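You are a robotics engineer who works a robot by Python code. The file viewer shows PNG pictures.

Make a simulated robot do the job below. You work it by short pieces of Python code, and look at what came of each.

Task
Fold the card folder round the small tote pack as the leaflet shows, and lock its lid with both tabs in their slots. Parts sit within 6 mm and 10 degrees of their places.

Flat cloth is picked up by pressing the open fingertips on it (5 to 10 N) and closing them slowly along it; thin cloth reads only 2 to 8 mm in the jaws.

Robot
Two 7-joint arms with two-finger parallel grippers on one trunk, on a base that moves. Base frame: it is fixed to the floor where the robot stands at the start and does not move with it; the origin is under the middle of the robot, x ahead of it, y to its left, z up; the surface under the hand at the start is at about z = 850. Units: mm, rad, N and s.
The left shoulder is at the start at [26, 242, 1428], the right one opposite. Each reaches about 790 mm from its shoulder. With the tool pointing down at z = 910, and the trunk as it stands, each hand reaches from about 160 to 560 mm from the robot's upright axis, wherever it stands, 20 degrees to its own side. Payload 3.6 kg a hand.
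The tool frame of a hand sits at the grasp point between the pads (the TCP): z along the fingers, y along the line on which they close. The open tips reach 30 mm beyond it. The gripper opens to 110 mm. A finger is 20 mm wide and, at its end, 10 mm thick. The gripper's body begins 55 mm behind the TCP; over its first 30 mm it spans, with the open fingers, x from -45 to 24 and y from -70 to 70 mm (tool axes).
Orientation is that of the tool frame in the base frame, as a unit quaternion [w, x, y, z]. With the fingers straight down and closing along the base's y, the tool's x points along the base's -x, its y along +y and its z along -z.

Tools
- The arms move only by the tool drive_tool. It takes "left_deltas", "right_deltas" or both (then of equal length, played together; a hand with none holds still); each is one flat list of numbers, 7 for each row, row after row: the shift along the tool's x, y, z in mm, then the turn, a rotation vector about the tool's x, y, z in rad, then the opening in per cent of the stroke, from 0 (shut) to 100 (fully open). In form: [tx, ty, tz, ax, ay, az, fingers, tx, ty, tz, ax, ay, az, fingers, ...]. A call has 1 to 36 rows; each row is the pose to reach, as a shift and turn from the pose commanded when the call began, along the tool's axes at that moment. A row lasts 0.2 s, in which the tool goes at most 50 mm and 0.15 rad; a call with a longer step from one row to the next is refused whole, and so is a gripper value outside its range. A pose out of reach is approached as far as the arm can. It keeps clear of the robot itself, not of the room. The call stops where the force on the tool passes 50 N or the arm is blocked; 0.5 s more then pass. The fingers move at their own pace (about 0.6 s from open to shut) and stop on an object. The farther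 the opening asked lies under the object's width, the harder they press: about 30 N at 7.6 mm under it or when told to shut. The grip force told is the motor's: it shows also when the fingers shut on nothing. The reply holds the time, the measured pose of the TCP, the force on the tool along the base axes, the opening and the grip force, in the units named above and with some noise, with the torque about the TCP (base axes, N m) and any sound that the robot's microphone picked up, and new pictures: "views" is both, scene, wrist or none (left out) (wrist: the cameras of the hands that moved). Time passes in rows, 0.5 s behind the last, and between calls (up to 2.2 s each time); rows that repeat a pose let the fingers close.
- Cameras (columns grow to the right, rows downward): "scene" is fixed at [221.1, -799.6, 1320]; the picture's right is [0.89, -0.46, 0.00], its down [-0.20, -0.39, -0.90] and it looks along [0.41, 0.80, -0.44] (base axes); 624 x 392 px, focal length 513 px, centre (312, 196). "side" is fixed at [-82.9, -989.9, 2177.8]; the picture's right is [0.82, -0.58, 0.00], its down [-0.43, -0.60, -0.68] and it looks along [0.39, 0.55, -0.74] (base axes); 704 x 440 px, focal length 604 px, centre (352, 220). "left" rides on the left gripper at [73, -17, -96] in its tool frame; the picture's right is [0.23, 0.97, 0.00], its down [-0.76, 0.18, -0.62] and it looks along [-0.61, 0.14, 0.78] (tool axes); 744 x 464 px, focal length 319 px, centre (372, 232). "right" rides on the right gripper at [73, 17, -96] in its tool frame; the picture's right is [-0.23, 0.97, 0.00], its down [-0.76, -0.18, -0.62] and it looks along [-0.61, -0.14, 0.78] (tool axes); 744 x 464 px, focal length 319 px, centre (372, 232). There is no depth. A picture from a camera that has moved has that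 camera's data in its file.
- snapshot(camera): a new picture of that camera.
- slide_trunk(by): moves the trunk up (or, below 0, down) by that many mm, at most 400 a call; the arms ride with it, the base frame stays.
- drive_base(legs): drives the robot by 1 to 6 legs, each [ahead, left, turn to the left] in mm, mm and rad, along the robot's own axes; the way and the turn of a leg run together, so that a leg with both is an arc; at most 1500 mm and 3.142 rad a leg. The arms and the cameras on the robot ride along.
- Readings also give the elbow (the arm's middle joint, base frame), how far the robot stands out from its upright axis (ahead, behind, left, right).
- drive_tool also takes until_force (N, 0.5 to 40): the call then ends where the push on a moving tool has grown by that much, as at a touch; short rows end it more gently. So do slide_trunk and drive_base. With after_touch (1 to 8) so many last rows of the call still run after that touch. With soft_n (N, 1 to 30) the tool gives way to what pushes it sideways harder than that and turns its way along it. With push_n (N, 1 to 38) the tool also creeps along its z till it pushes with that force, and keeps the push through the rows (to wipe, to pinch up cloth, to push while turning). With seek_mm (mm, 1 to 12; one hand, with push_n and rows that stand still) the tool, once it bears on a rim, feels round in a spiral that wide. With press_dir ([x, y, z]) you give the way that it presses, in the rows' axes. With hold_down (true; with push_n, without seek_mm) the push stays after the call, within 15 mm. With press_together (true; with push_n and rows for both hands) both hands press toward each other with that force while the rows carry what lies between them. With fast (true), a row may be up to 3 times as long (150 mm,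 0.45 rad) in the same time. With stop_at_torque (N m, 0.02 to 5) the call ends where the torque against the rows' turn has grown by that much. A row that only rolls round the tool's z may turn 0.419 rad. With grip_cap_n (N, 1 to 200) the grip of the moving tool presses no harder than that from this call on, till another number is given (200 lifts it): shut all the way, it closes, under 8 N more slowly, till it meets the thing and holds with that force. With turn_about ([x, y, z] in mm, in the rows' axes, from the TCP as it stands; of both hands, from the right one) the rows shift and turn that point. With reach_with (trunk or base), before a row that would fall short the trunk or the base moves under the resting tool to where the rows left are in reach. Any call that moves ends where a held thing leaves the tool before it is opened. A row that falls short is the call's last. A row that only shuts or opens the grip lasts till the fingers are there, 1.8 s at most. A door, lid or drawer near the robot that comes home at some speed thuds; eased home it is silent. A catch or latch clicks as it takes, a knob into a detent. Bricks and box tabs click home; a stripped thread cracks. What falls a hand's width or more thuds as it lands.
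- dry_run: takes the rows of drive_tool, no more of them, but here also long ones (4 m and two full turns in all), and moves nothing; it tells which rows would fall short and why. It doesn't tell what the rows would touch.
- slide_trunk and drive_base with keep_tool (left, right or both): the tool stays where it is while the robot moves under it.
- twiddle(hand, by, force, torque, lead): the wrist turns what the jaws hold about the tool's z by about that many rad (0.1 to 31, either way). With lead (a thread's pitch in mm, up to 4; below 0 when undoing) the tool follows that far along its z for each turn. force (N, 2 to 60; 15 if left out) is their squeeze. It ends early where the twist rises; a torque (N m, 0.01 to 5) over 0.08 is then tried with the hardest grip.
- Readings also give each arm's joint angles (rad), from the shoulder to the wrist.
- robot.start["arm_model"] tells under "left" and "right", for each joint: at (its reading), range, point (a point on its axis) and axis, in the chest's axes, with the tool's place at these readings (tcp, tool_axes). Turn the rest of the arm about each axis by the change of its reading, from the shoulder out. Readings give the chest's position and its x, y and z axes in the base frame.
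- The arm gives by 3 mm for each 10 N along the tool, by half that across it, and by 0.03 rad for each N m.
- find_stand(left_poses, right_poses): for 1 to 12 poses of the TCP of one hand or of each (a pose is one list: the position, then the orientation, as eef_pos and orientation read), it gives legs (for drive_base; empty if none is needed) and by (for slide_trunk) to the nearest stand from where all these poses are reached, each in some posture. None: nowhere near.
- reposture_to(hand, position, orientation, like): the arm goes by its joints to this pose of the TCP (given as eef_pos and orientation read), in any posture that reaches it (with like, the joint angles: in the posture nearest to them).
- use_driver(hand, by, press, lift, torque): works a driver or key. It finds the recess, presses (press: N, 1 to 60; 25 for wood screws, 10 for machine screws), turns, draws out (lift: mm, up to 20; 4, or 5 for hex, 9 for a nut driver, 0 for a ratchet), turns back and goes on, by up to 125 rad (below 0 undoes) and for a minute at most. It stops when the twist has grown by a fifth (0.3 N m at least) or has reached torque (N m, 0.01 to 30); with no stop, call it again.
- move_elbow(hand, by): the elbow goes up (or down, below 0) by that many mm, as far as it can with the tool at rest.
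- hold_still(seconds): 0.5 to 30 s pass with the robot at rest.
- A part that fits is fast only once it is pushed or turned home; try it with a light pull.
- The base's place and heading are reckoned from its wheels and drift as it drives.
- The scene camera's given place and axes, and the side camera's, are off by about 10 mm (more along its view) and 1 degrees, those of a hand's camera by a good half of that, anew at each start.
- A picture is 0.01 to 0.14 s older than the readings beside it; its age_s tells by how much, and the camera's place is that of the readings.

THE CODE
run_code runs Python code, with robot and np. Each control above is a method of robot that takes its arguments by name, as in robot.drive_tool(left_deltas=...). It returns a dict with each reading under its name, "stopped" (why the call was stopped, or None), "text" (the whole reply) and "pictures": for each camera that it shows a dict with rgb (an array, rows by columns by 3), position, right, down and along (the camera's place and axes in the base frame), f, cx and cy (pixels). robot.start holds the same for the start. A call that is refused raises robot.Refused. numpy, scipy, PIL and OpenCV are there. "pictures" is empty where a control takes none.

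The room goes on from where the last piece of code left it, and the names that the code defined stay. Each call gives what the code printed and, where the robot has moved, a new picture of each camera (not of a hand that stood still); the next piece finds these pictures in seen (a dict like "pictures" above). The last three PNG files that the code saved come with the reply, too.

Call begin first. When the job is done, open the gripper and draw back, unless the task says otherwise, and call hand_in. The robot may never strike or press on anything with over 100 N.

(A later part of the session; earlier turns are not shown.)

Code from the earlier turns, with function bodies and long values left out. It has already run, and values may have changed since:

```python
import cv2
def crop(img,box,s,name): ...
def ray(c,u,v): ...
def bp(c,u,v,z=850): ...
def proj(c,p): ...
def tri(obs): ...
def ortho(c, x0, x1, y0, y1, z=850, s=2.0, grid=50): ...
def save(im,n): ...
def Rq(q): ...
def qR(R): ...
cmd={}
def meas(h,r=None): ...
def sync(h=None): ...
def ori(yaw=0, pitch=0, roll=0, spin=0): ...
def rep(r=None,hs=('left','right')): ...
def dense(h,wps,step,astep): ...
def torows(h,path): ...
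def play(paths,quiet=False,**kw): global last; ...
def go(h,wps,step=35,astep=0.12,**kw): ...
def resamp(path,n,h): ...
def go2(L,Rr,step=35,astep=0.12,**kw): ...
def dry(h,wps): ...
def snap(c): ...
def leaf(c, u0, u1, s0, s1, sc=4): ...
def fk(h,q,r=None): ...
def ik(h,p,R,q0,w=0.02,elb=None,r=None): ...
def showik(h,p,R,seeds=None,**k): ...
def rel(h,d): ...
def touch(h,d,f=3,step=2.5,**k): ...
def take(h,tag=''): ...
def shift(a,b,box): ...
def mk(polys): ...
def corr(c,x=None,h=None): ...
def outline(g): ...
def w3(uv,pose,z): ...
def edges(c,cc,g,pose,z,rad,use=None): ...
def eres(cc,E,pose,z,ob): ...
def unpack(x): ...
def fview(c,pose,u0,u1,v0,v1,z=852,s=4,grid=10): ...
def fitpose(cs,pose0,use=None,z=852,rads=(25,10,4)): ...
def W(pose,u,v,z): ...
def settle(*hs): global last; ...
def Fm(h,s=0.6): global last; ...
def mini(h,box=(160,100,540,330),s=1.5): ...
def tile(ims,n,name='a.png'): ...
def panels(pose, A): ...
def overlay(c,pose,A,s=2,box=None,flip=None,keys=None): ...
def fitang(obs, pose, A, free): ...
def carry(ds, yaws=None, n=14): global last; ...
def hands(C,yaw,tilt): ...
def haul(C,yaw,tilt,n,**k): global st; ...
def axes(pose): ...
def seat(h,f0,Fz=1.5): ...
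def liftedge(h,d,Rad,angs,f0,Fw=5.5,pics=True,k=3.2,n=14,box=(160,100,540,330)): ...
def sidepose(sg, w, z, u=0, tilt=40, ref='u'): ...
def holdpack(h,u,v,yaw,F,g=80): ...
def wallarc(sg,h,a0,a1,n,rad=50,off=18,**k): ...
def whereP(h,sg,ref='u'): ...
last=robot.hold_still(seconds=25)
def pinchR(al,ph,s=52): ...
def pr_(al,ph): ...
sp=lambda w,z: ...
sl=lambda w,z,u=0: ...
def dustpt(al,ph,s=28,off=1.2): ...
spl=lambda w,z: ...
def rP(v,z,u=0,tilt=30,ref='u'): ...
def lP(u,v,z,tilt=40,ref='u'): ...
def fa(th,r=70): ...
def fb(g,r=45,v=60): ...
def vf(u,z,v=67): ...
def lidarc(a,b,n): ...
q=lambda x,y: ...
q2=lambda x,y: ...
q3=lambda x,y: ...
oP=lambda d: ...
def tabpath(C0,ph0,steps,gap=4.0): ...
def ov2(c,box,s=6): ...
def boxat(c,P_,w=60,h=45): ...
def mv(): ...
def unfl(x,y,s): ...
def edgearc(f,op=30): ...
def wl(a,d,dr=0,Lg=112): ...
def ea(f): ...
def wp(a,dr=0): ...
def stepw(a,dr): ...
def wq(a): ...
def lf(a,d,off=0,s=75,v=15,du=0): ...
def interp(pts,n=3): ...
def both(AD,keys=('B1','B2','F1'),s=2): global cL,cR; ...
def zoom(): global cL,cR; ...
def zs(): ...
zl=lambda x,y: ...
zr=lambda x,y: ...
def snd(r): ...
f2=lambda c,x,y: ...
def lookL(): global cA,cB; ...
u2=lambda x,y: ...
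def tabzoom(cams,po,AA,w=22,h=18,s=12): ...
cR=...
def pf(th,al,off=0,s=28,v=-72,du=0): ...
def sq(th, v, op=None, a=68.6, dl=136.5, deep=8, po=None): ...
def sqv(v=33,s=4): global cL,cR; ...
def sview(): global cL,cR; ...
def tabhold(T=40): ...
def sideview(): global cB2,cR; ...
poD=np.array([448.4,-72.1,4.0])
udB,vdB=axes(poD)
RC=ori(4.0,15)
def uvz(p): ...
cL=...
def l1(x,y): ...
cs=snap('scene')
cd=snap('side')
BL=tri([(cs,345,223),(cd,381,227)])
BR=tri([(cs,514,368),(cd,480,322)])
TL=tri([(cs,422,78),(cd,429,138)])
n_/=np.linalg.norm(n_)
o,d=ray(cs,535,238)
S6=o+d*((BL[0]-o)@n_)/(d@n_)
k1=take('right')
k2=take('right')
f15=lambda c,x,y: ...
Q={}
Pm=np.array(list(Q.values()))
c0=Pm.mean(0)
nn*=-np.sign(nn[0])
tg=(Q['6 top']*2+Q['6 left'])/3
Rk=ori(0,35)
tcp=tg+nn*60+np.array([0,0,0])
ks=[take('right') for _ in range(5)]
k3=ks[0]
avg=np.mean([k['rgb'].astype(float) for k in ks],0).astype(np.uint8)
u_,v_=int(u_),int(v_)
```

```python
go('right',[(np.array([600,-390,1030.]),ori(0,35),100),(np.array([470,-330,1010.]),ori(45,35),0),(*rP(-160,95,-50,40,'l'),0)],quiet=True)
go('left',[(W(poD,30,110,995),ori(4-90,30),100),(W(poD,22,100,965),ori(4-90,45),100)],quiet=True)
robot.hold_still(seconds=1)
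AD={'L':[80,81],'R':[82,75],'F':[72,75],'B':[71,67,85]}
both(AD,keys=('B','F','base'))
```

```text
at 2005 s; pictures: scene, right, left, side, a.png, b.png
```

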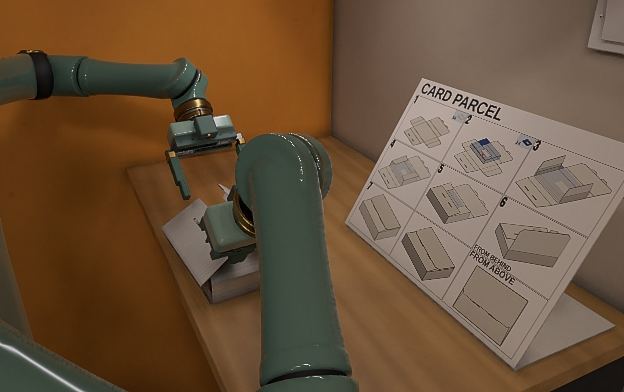

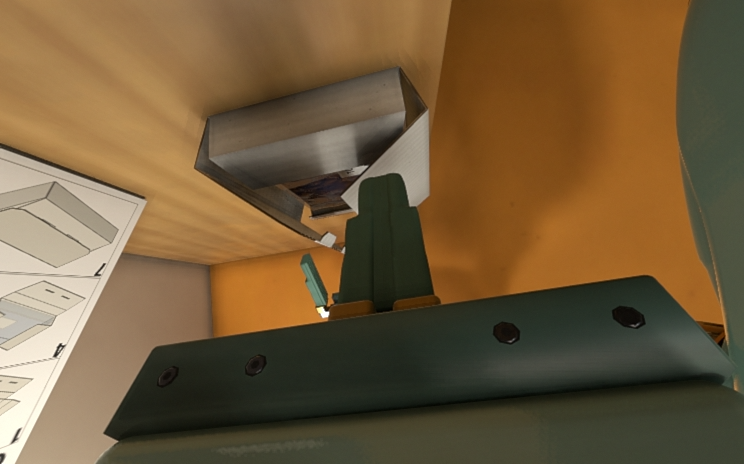

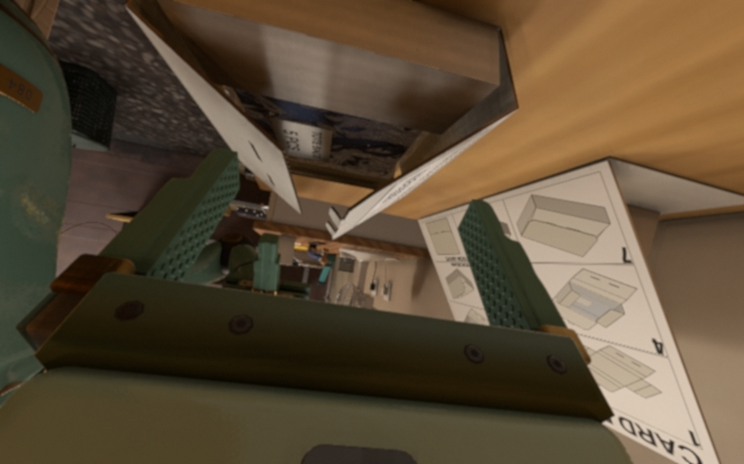

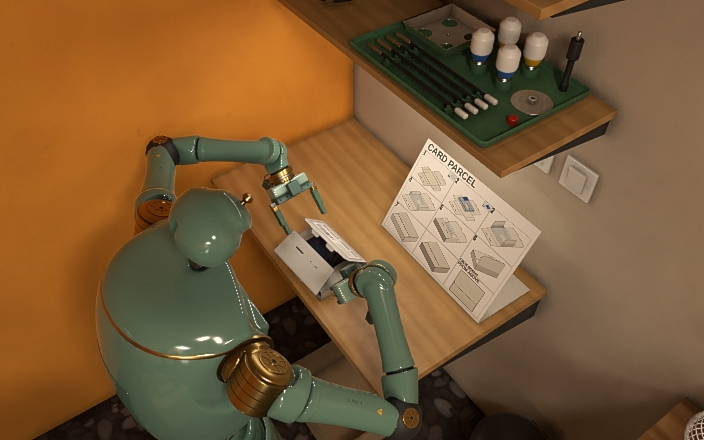

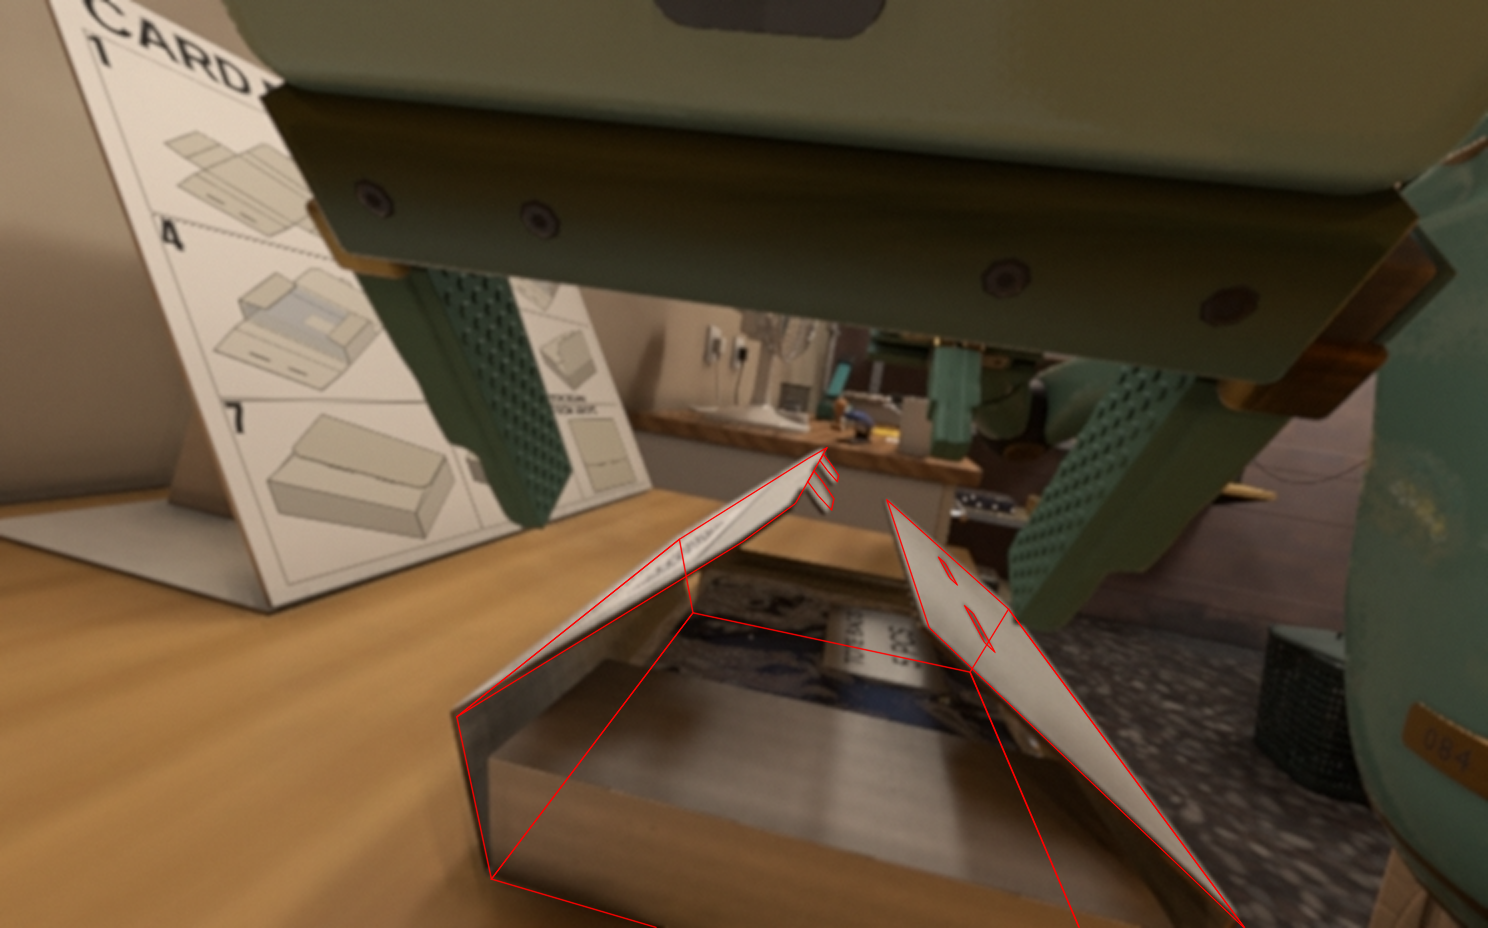

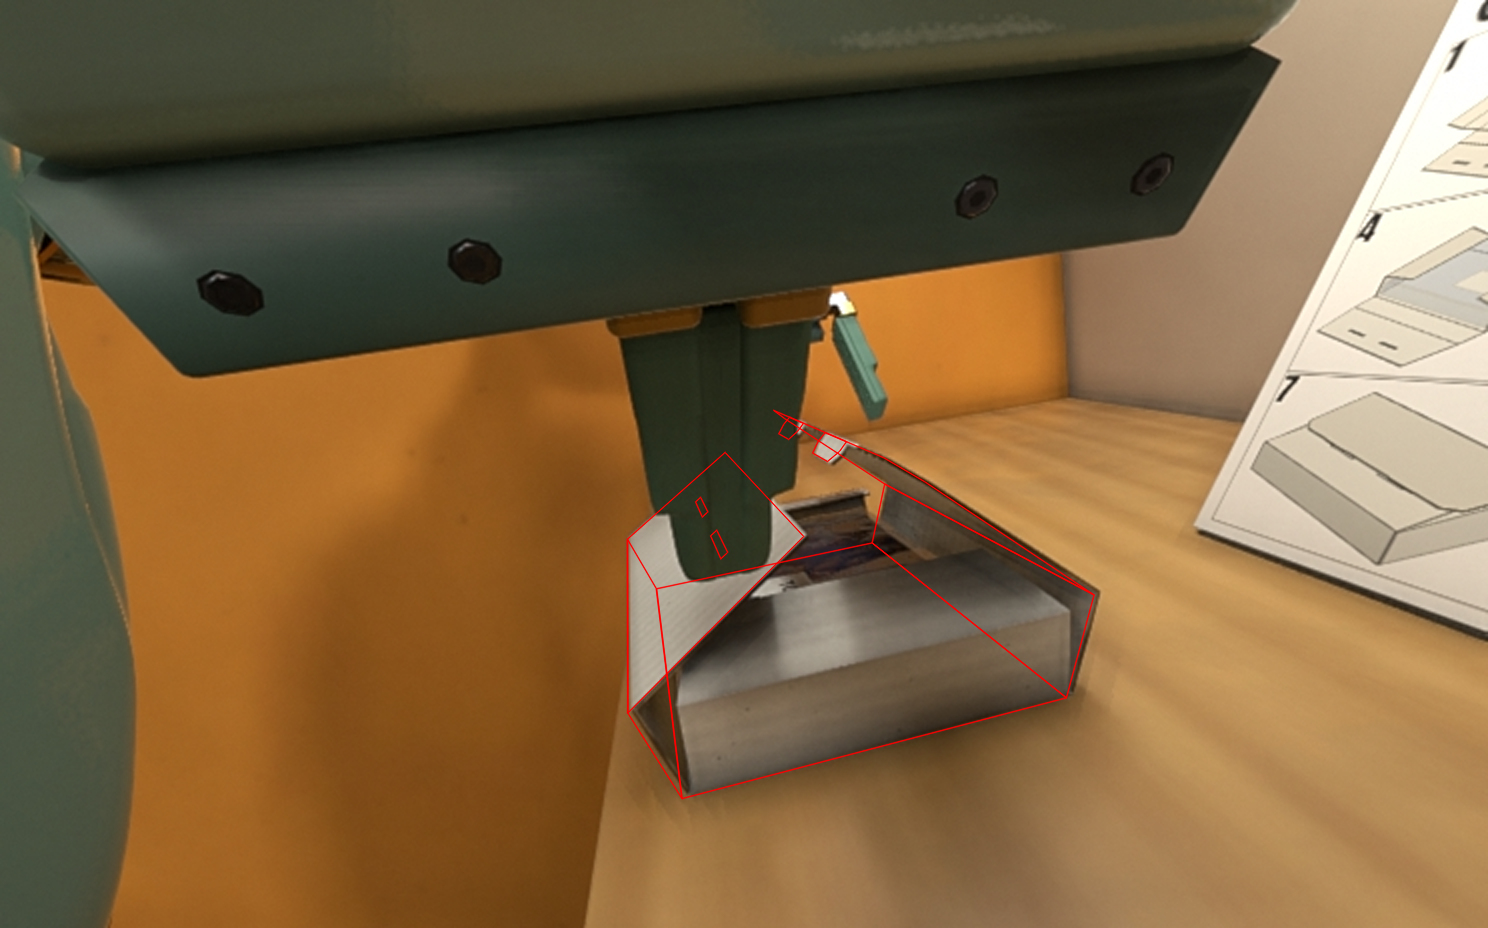

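```python
go('right',[pf(72,33,18,v=-70),pf(72,33,4,v=-70)],step=20,quiet=True)
go('right',[pf(73,a,v=-70,du=1.0) for a in np.linspace(33,0,10)]+[pf(73,-5,v=-70,du=1.0)],step=3,until_force=12)
print(Fm('right'))
AD['F']=[74,104]
both(AD,keys=('F','base'))
```

```text
t 2009.0 stopped: None stands [533.0, 272.0, 597.0, 393.0]
  right p [ 385.5 -159.4  920.7] F [ 0.4 -0.1  4.5] T [0.01, -0.01, 0.0] w 0.1 21.3 elb [ 309.8 -527.5  941. ] j [0.97, 0.34, -0.98, 2.07, 1.68, -1.69, 0.25]
[ 0.8 -1.   3.4]
at 2010 s; pictures: scene, right, side, a.png, b.png
```

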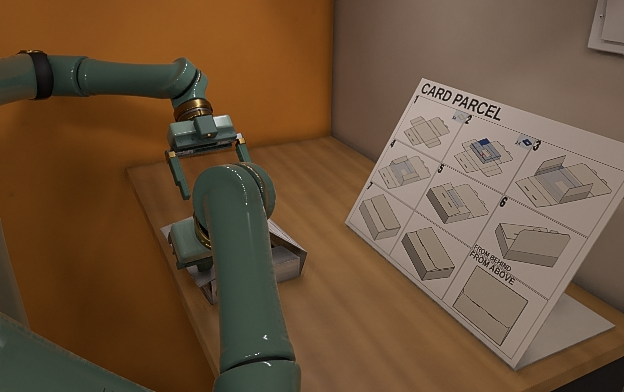

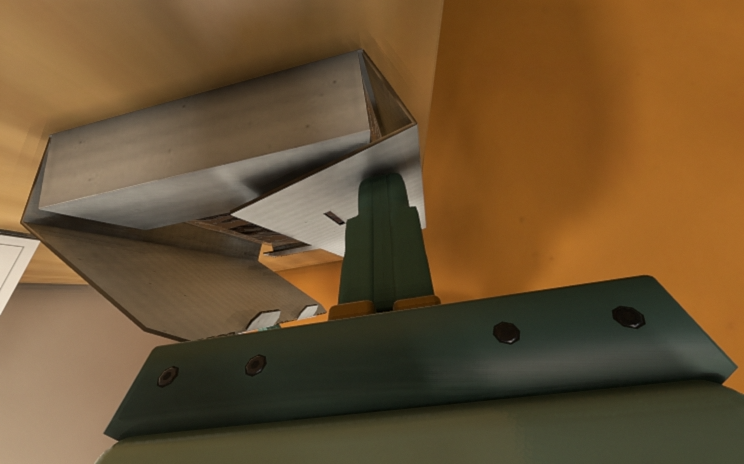

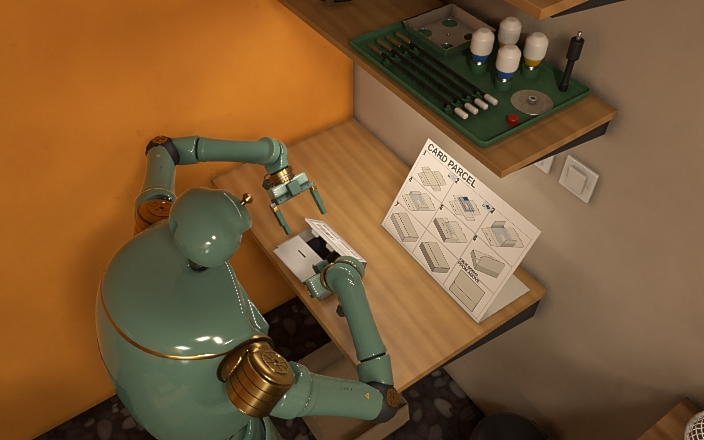

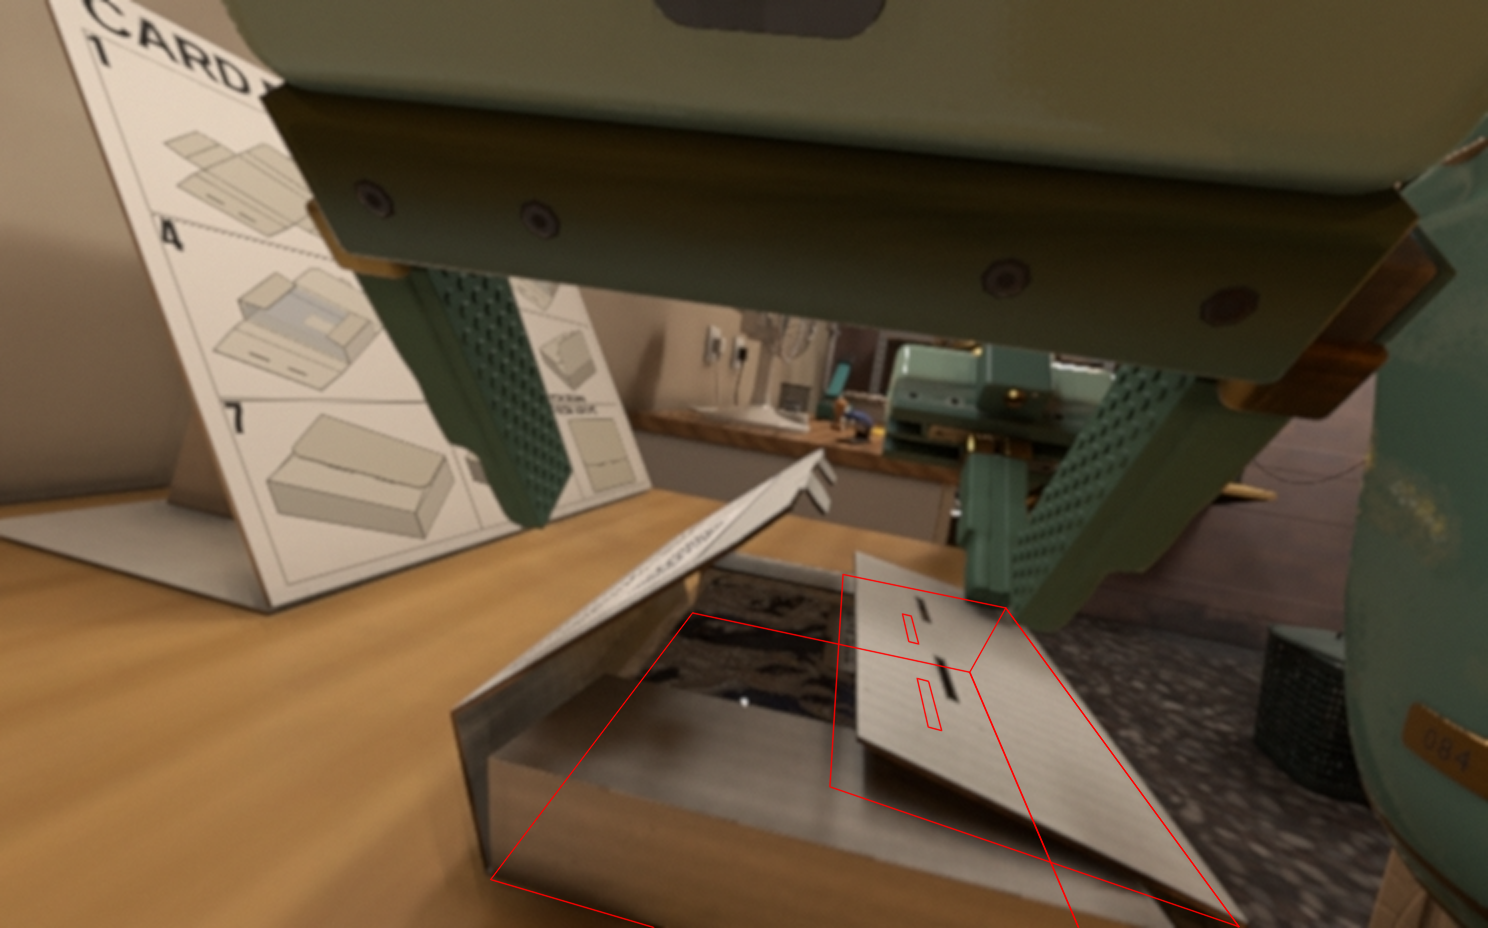

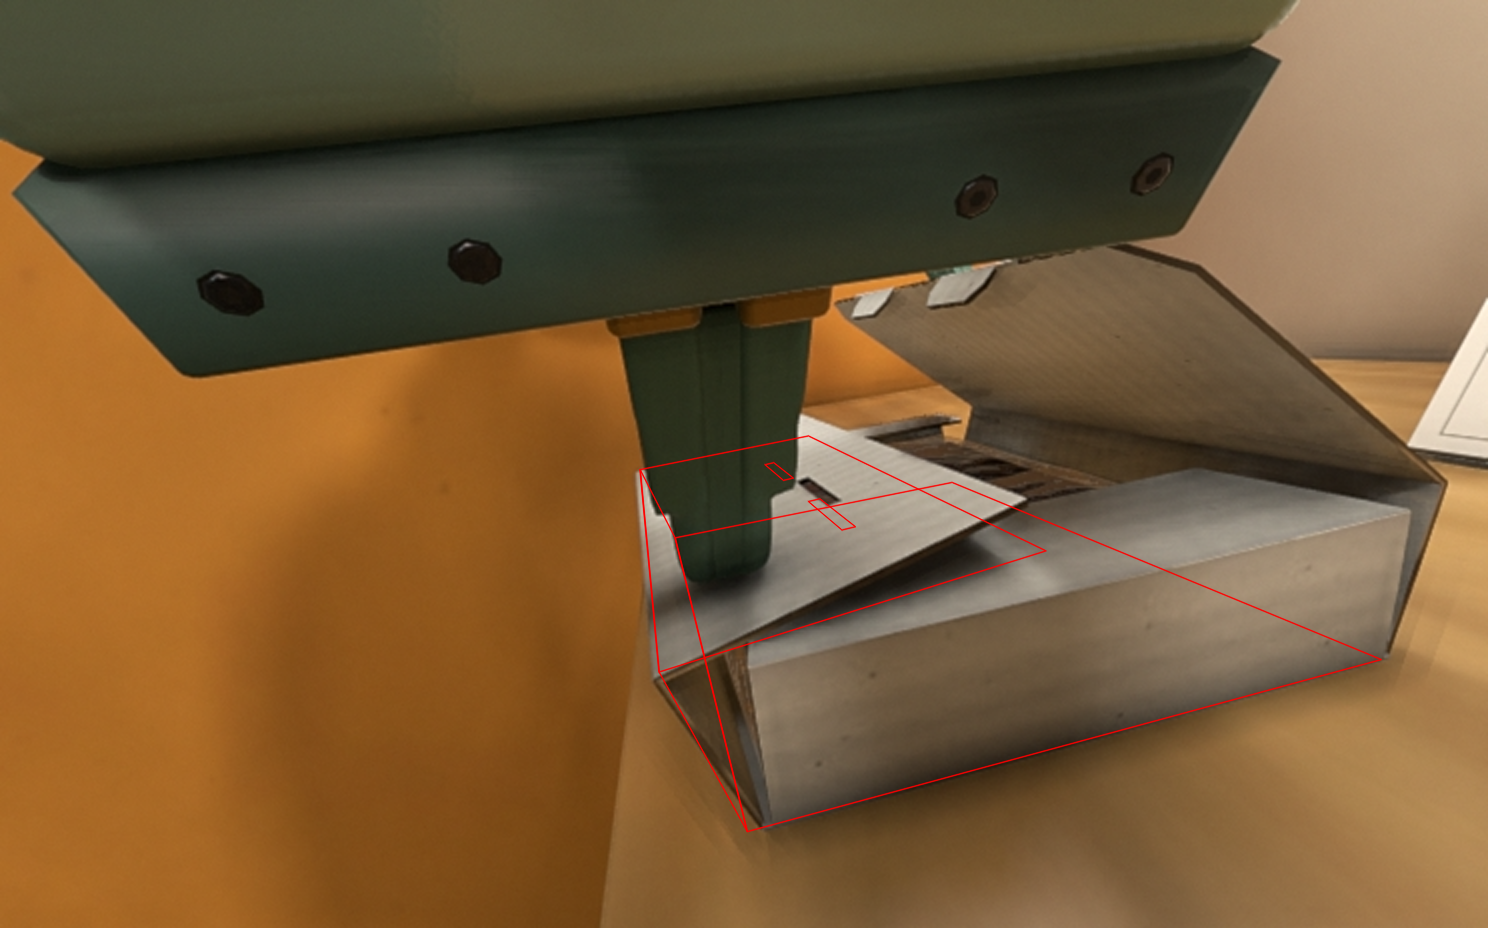

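```python
for k in range(4):
    go('right',[(rel('right',0.4*udB+[0,0,-1.3]),)],step=1,quiet=True); F=Fm('right'); print(last['right_eef_pos'],F)
    if F[2]>9: break
for k in range(2): print(Fm('right',22))
both(AD,keys=('F','base'),s=1.5)
```

```text
[385.6, -159.3, 920.3] [-0.7  0.5  3.2]
[387.2, -159.7, 918.7] [0.6 0.2 4.4]
[387.8, -157.9, 918.0] [-0.9  0.   7.5]
[388.0, -157.8, 917.5] [-0.4  0.1  8.4]
[ 0.3 -0.2  8. ]
[-0.9  0.1  6.7]
at 2059 s; pictures: scene, side, a.png, b.png
```

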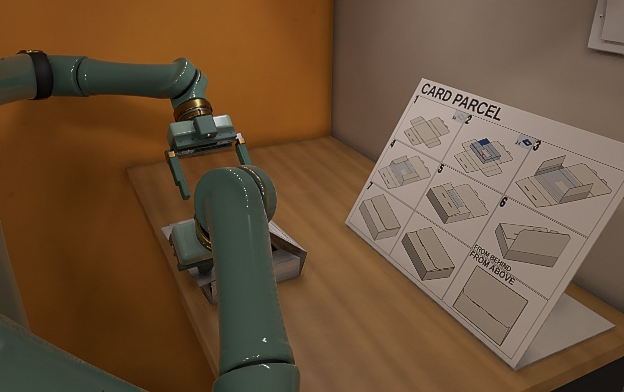

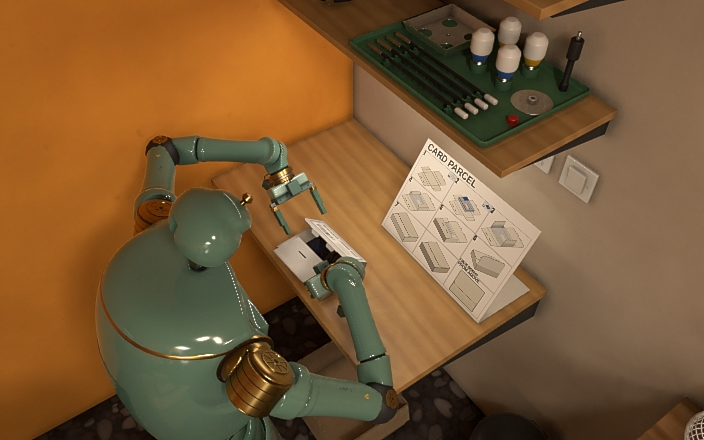

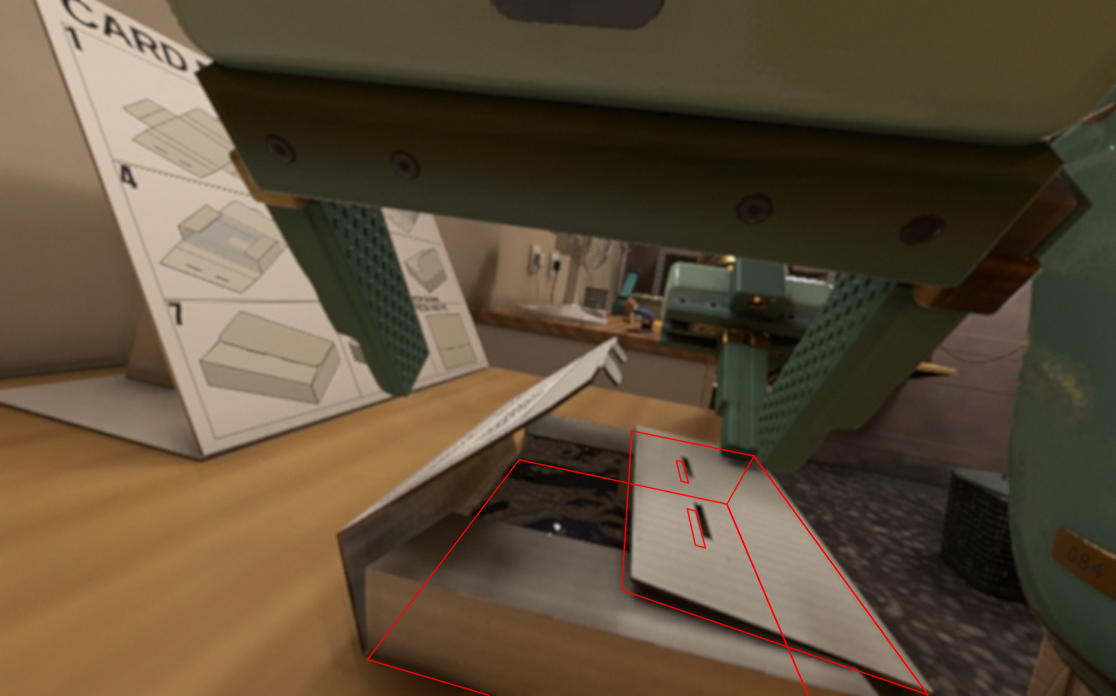

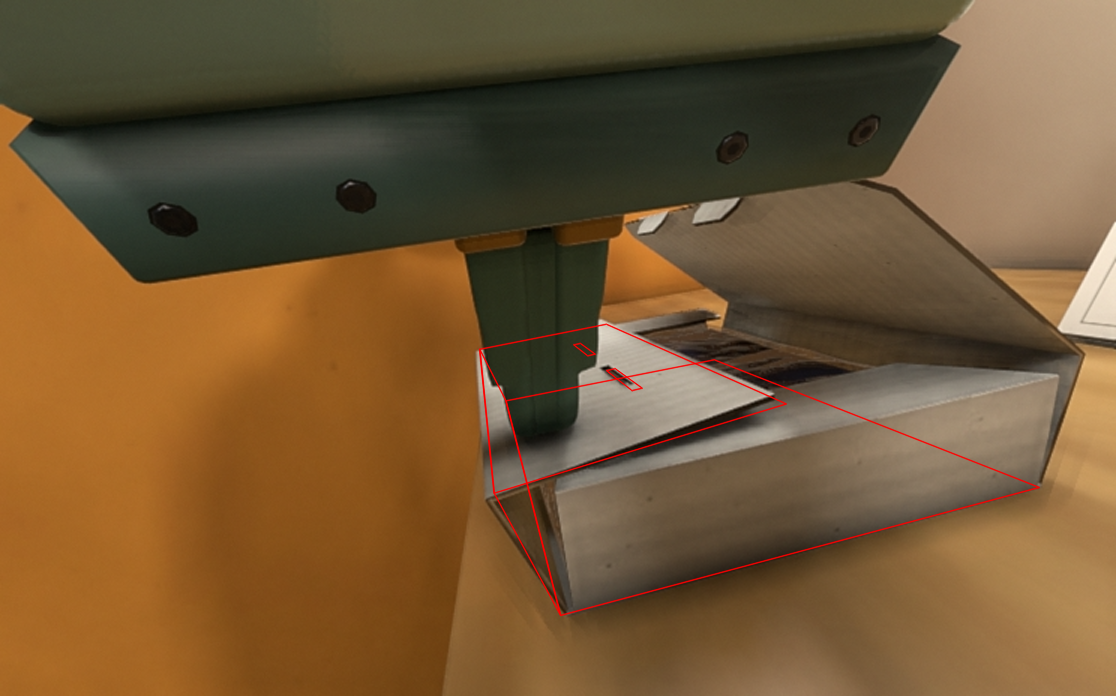

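```python
go('right',[(rel('right',6*udB+[0,0,0.6]),),(rel('right',13*udB+[0,0,0.6]),)],step=1.5); print(Fm('right'))
pth=[(71,138),(80,147),(87,155),(92,163),(93,170)]
go('left',[(W(poD,25,110,1000),ori(4-90,25),0),(W(poD,45,80,1030),ori(4-70,15),0),(W(poD,55,20,1030),RC,0),lf(71,138,18)],quiet=True)
go('left',[lf(71,138,5),lf(71,138)]+[lf(a,d) for a,d in interp(pth)],step=5,until_force=6)
print(Fm('left'),last['right_wrist_force'])
zs()
```

```text
t 2060.8 stopped: None stands [533.0, 272.0, 597.0, 390.0]
  right p [ 399.6 -157.8  918.8] F [-3.3 -0.4  6.8] T [0.04, 0.08, -0.02] w 0.1 21.8 elb [ 318.2 -525.6  941.6] j [0.98, 0.33, -0.97, 2.01, 1.69, -1.68, 0.2]
[-2.  -1.3  6.3]
t 2070.0 stopped: None stands [477.0, 272.0, 488.0, 389.0]
  left p [446.  -57.6 936.4] F [ 0.7 -0.1  1.2] T [0.01, 0.0, -0.01] w 0.0 23.8 elb [ 341.7  213.8 1182.8] j [1.94, 0.69, -1.86, 2.19, 1.8, -1.61, 2.08]
[0.4 0.1 0.8] [-0.4, 0.1, 6.9]
at 2071 s; pictures: scene, right, left, side, a.png
```

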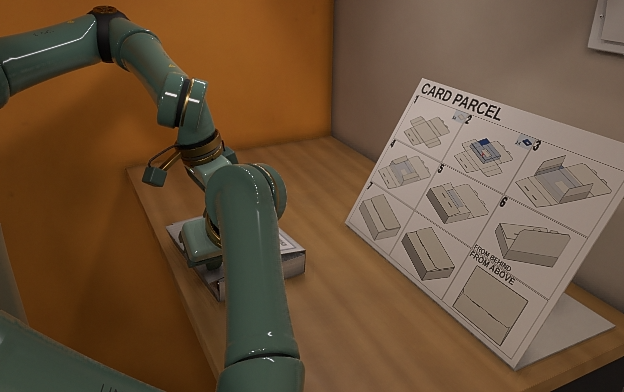

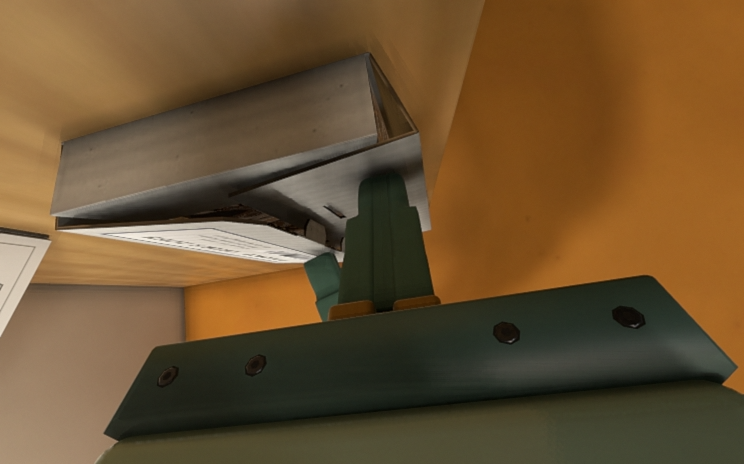

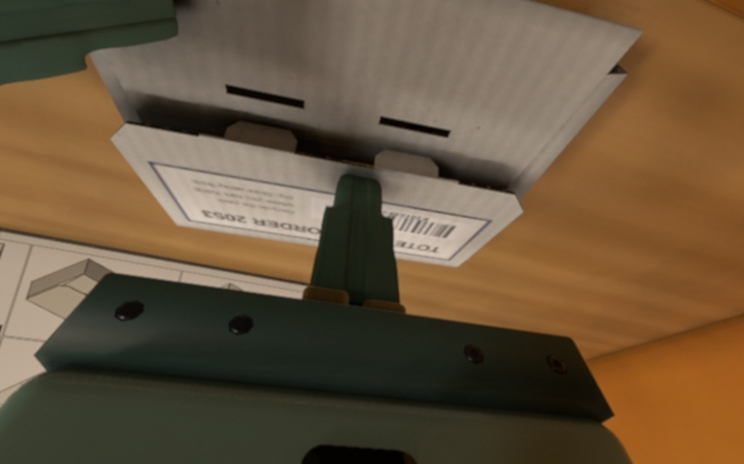

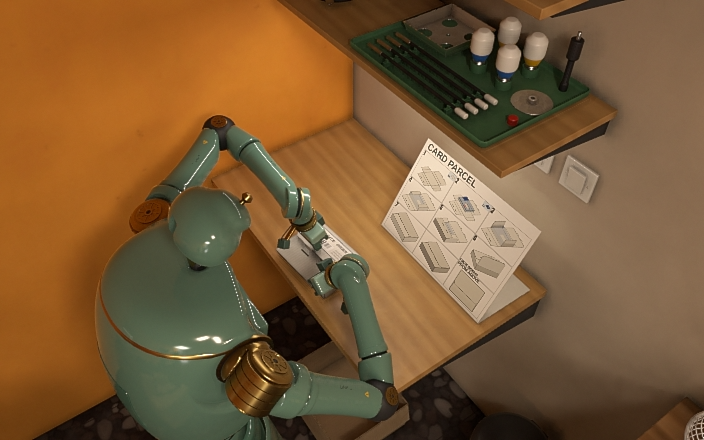

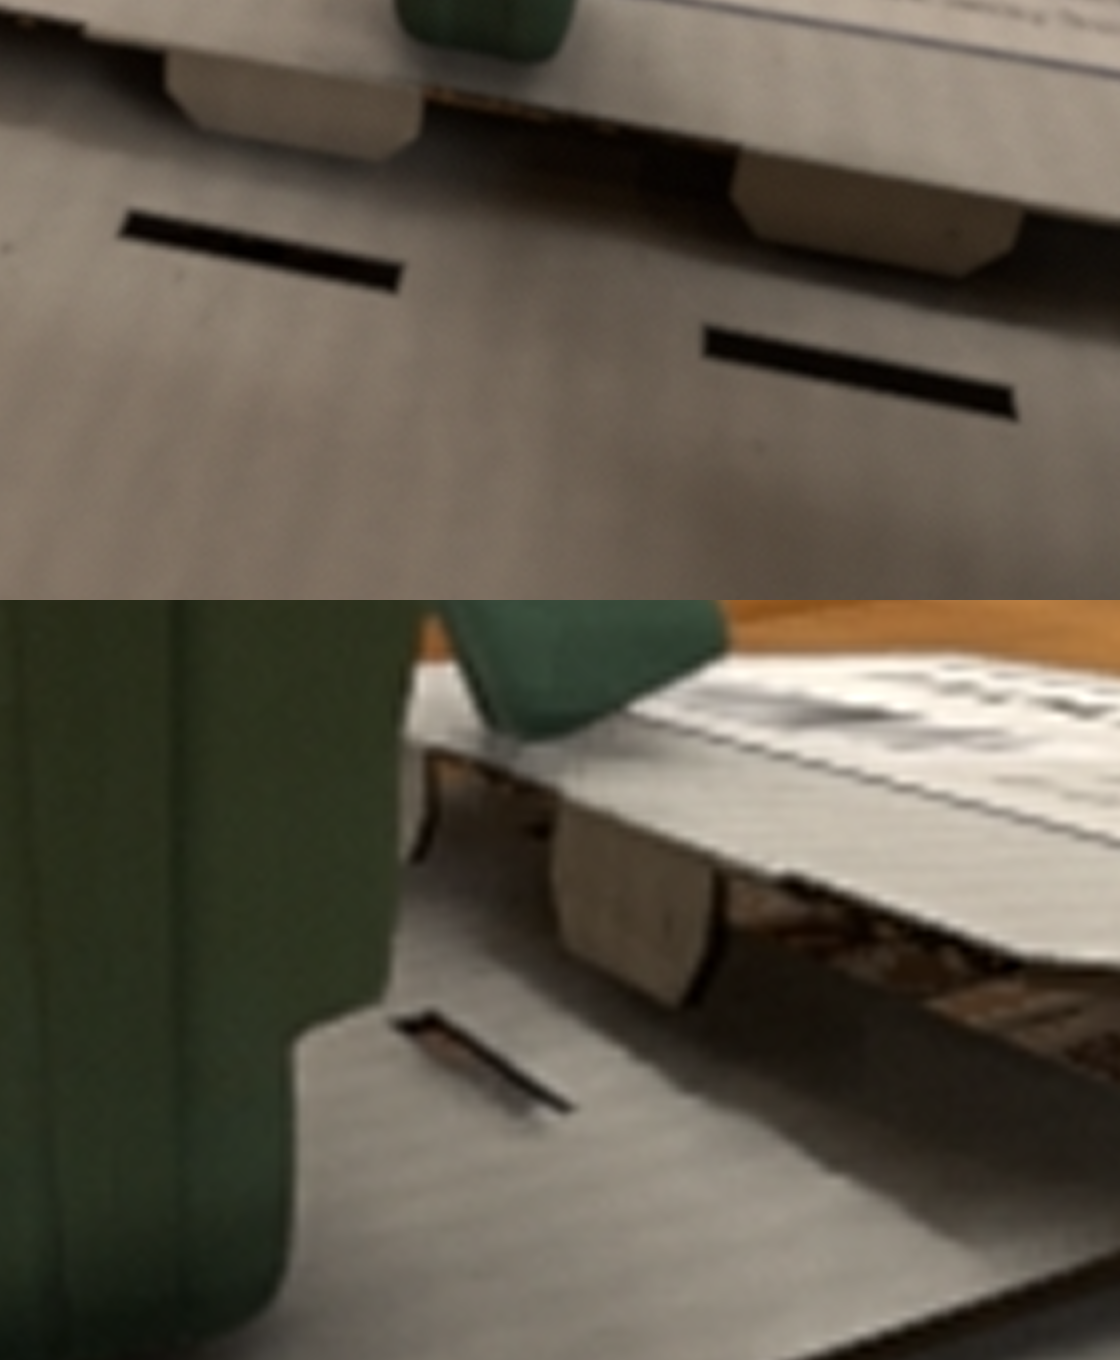

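```python
p,R=cmd['left'][:2]
go('left',[(p+2*udB+[0,0,10],R),(p+10*udB+[0,0,25],R),(p+28*udB+[0,0,45],R),(p+45*udB+[0,0,85],R)],step=8,quiet=True)
go('right',[(rel('right',-2*udB+[0,0,12]),),(rel('right',-8*udB+[0,-20,35]),)],step=4,quiet=True)
go('left',[(W(poD,55,80,1030),ori(4-70,15),100),(W(poD,35,110,995),ori(4-90,30),100),(W(poD,25,110,965),ori(4-90,42),100)],quiet=True)
robot.hold_still(seconds=1)
poD=np.array([458,-72,6.0]); AD={'L':[80,81],'R':[82,75],'F':[71,86],'B':[71,67,85]}
both(AD,keys=('B','F','base'))
```

```text
at 2081 s; pictures: scene, right, left, side, a.png, b.png
```

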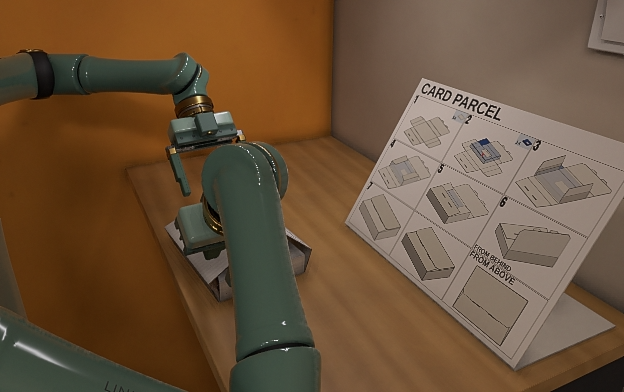

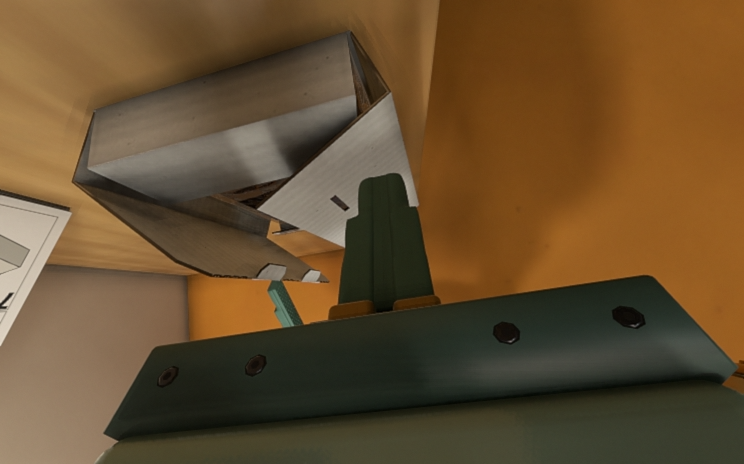

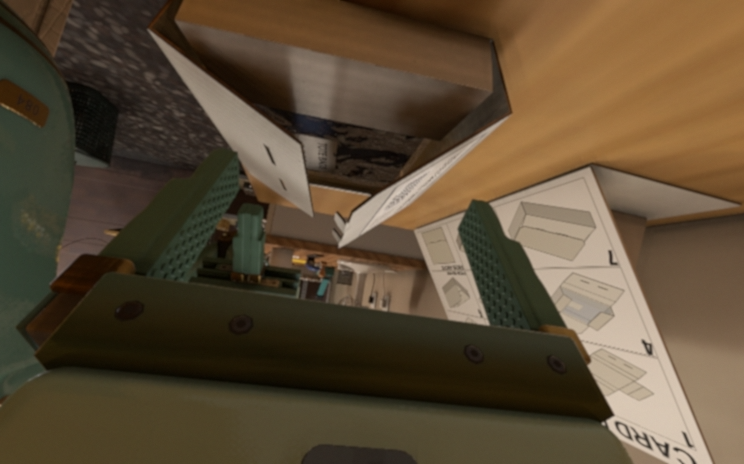

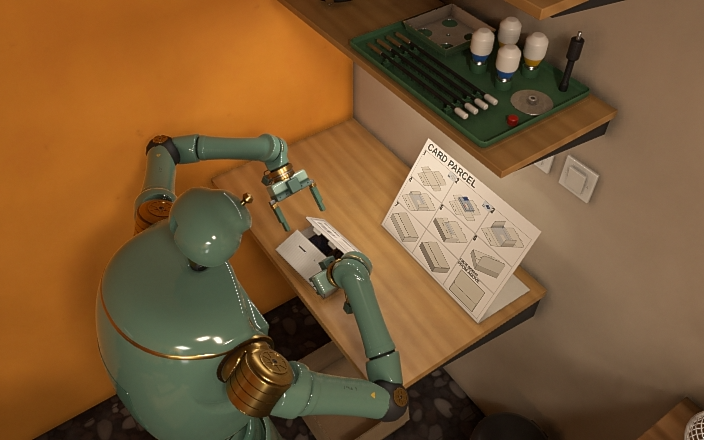

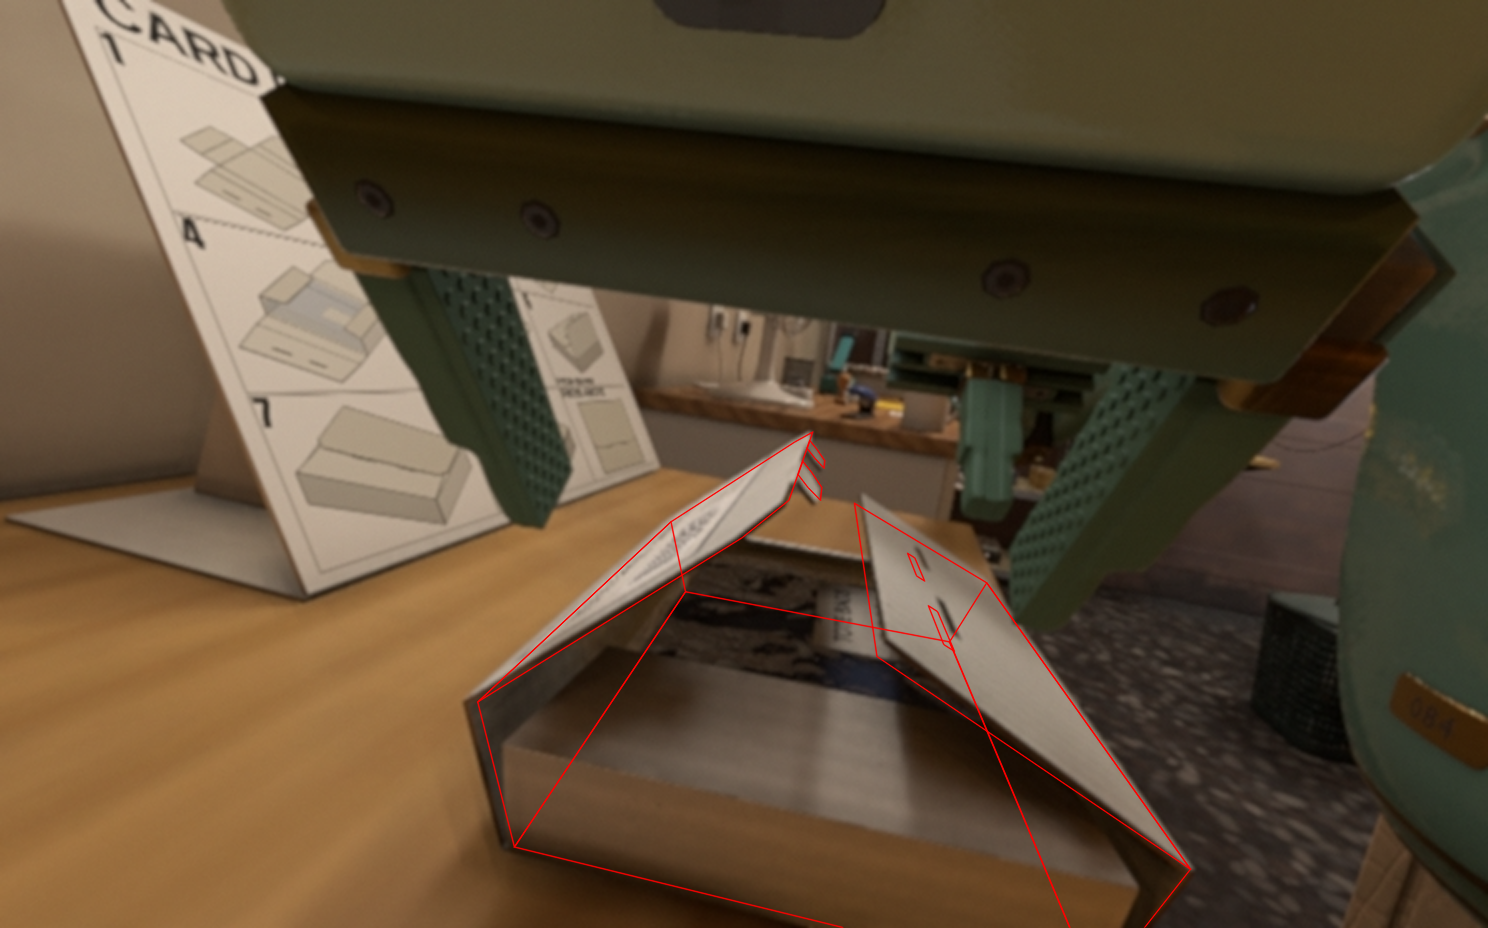

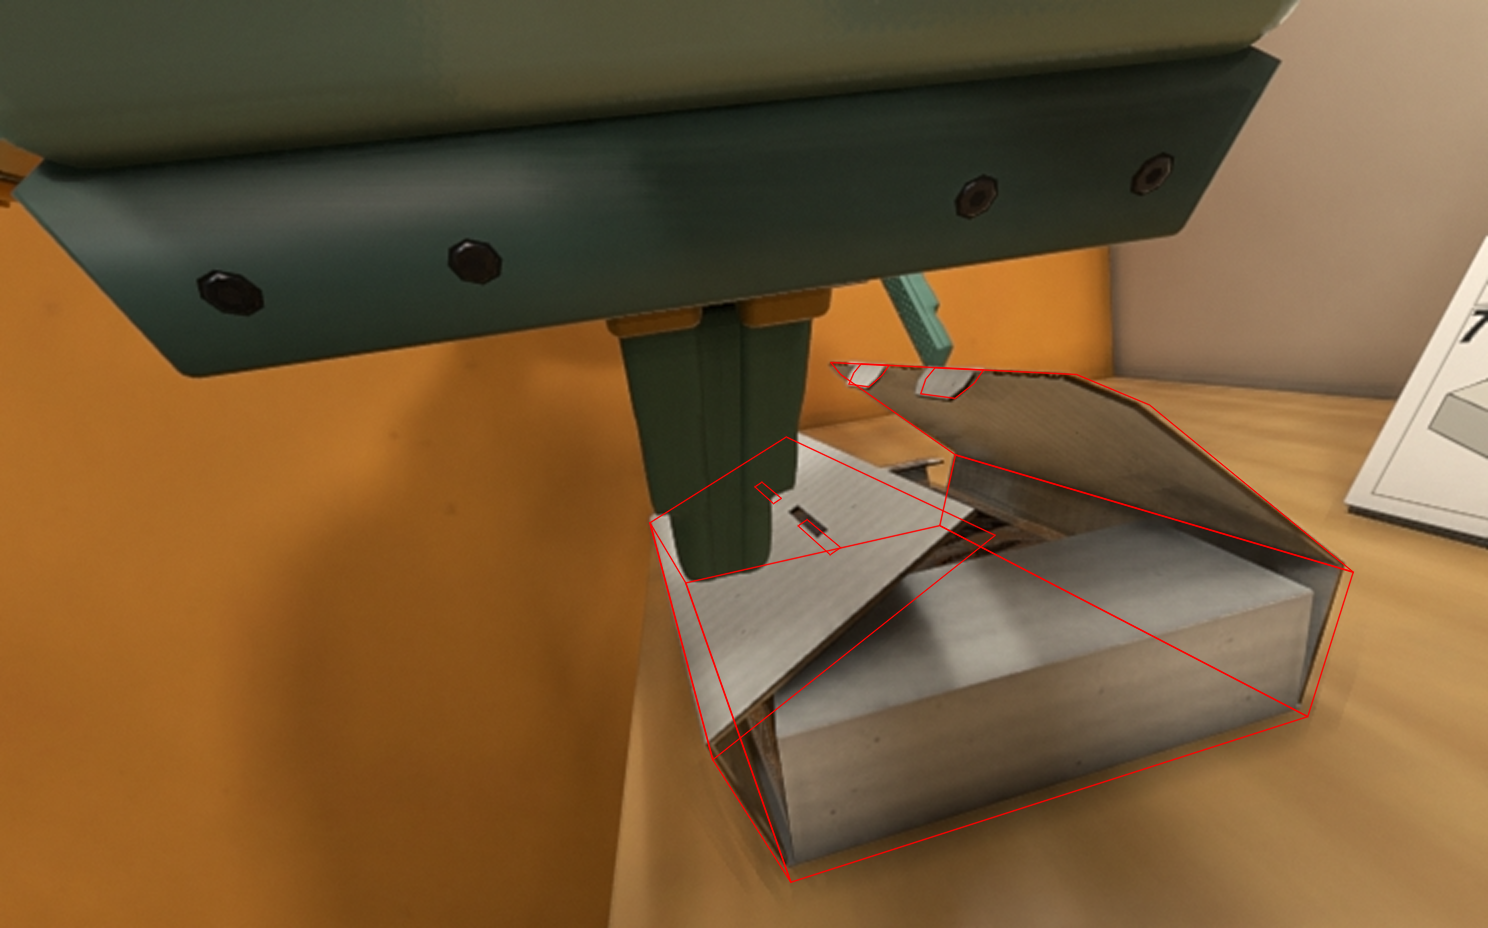

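```python
obs=[(cL,'B0',2,*u2(468,702)),(cL,'B0',3,*u2(505,845)),(cL,'F0',2,*u2(1188,869)),(cL,'F1',2,*u2(885,640)),(cL,'F1',1,*u2(862,495)),(cL,'B1',2,*u2(812,434)),
     (cR,'B0',0,*u2(1298,703)),(cR,'B0',1,*u2(1341,567)),(cR,'F0',1,*u2(711,745)),(cR,'F0',0,*u2(790,863)),(cR,'F1',1,*u2(972,513)),(cR,'B1',1,*u2(1141,407)),(cR,'B1',2,*u2(1071,377))]
poD,AD=fitang(obs,poD,AD,[('p',0),('p',1),('p',2),('B',0),('B',1),('F',0),('F',1)])
udB,vdB=axes(poD); pose=poD.copy(); udir,vdir=udB,vdB; RC=ori(poD[2],15)
S_=24
pp=[(71,27,0),(73,18,-1),(79,10,-2),(85,5,-2.3),(91,2,-2.5),(95,0,-2.5)]
go('right',[pf(71,27,15,s=S_,v=-70),pf(71,27,2,s=S_,v=-70)],step=15,quiet=True)
ims=[]
for th,al,of in pp:
    go('right',[pf(th,al,of,s=S_,v=-70)],step=1.5,quiet=True); F=Fm('right',0.5); print(th,al,last['right_eef_pos'],F)
    cR=take('right'); ims.append(overlay(cR,poD,{**AD,'F':[th,180-th-al]},s=1.2,box=(60,10,460,260),flip=True,keys=('F0','F1','base')))
    if F[2]>8: break
tile(ims,3)
```

```text
fit {('p', 0): 459.0, ('p', 1): -69.0, ('p', 2): 5.5, ('B', 0): 71.3, ('B', 1): 67.0, ('F', 0): 71.2, ('F', 1): 81.2} res [ 1.  -1.3  1.3 -3.3 -0.4 -5.2  0.   0.4  0.6  0.5 -0.3  0.3 -1.1 -4.3 -1.8 -0.9 -0.7 -1.9  0.8 -3.3 -2.9  1.5  0.7  0.7  1.4  0.6]
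71 27 [389.0, -157.6, 933.3] [ 0.5 -0.2  0.1]
73 18 [392.9, -156.1, 930.2] [-0.2  0.3 -0.6]
79 10 [397.6, -157.8, 927.0] [-0.8 -0.1  1. ]
85 5 [401.8, -157.8, 924.8] [0.1 0.2 0.2]
91 2 [405.8, -157.3, 923.6] [-0.5 -0.5 -0.4]
95 0 [408.8, -156.5, 922.0] [-0.3 -1.   1.8]
at 2091 s; pictures: scene, right, side, a.png
```

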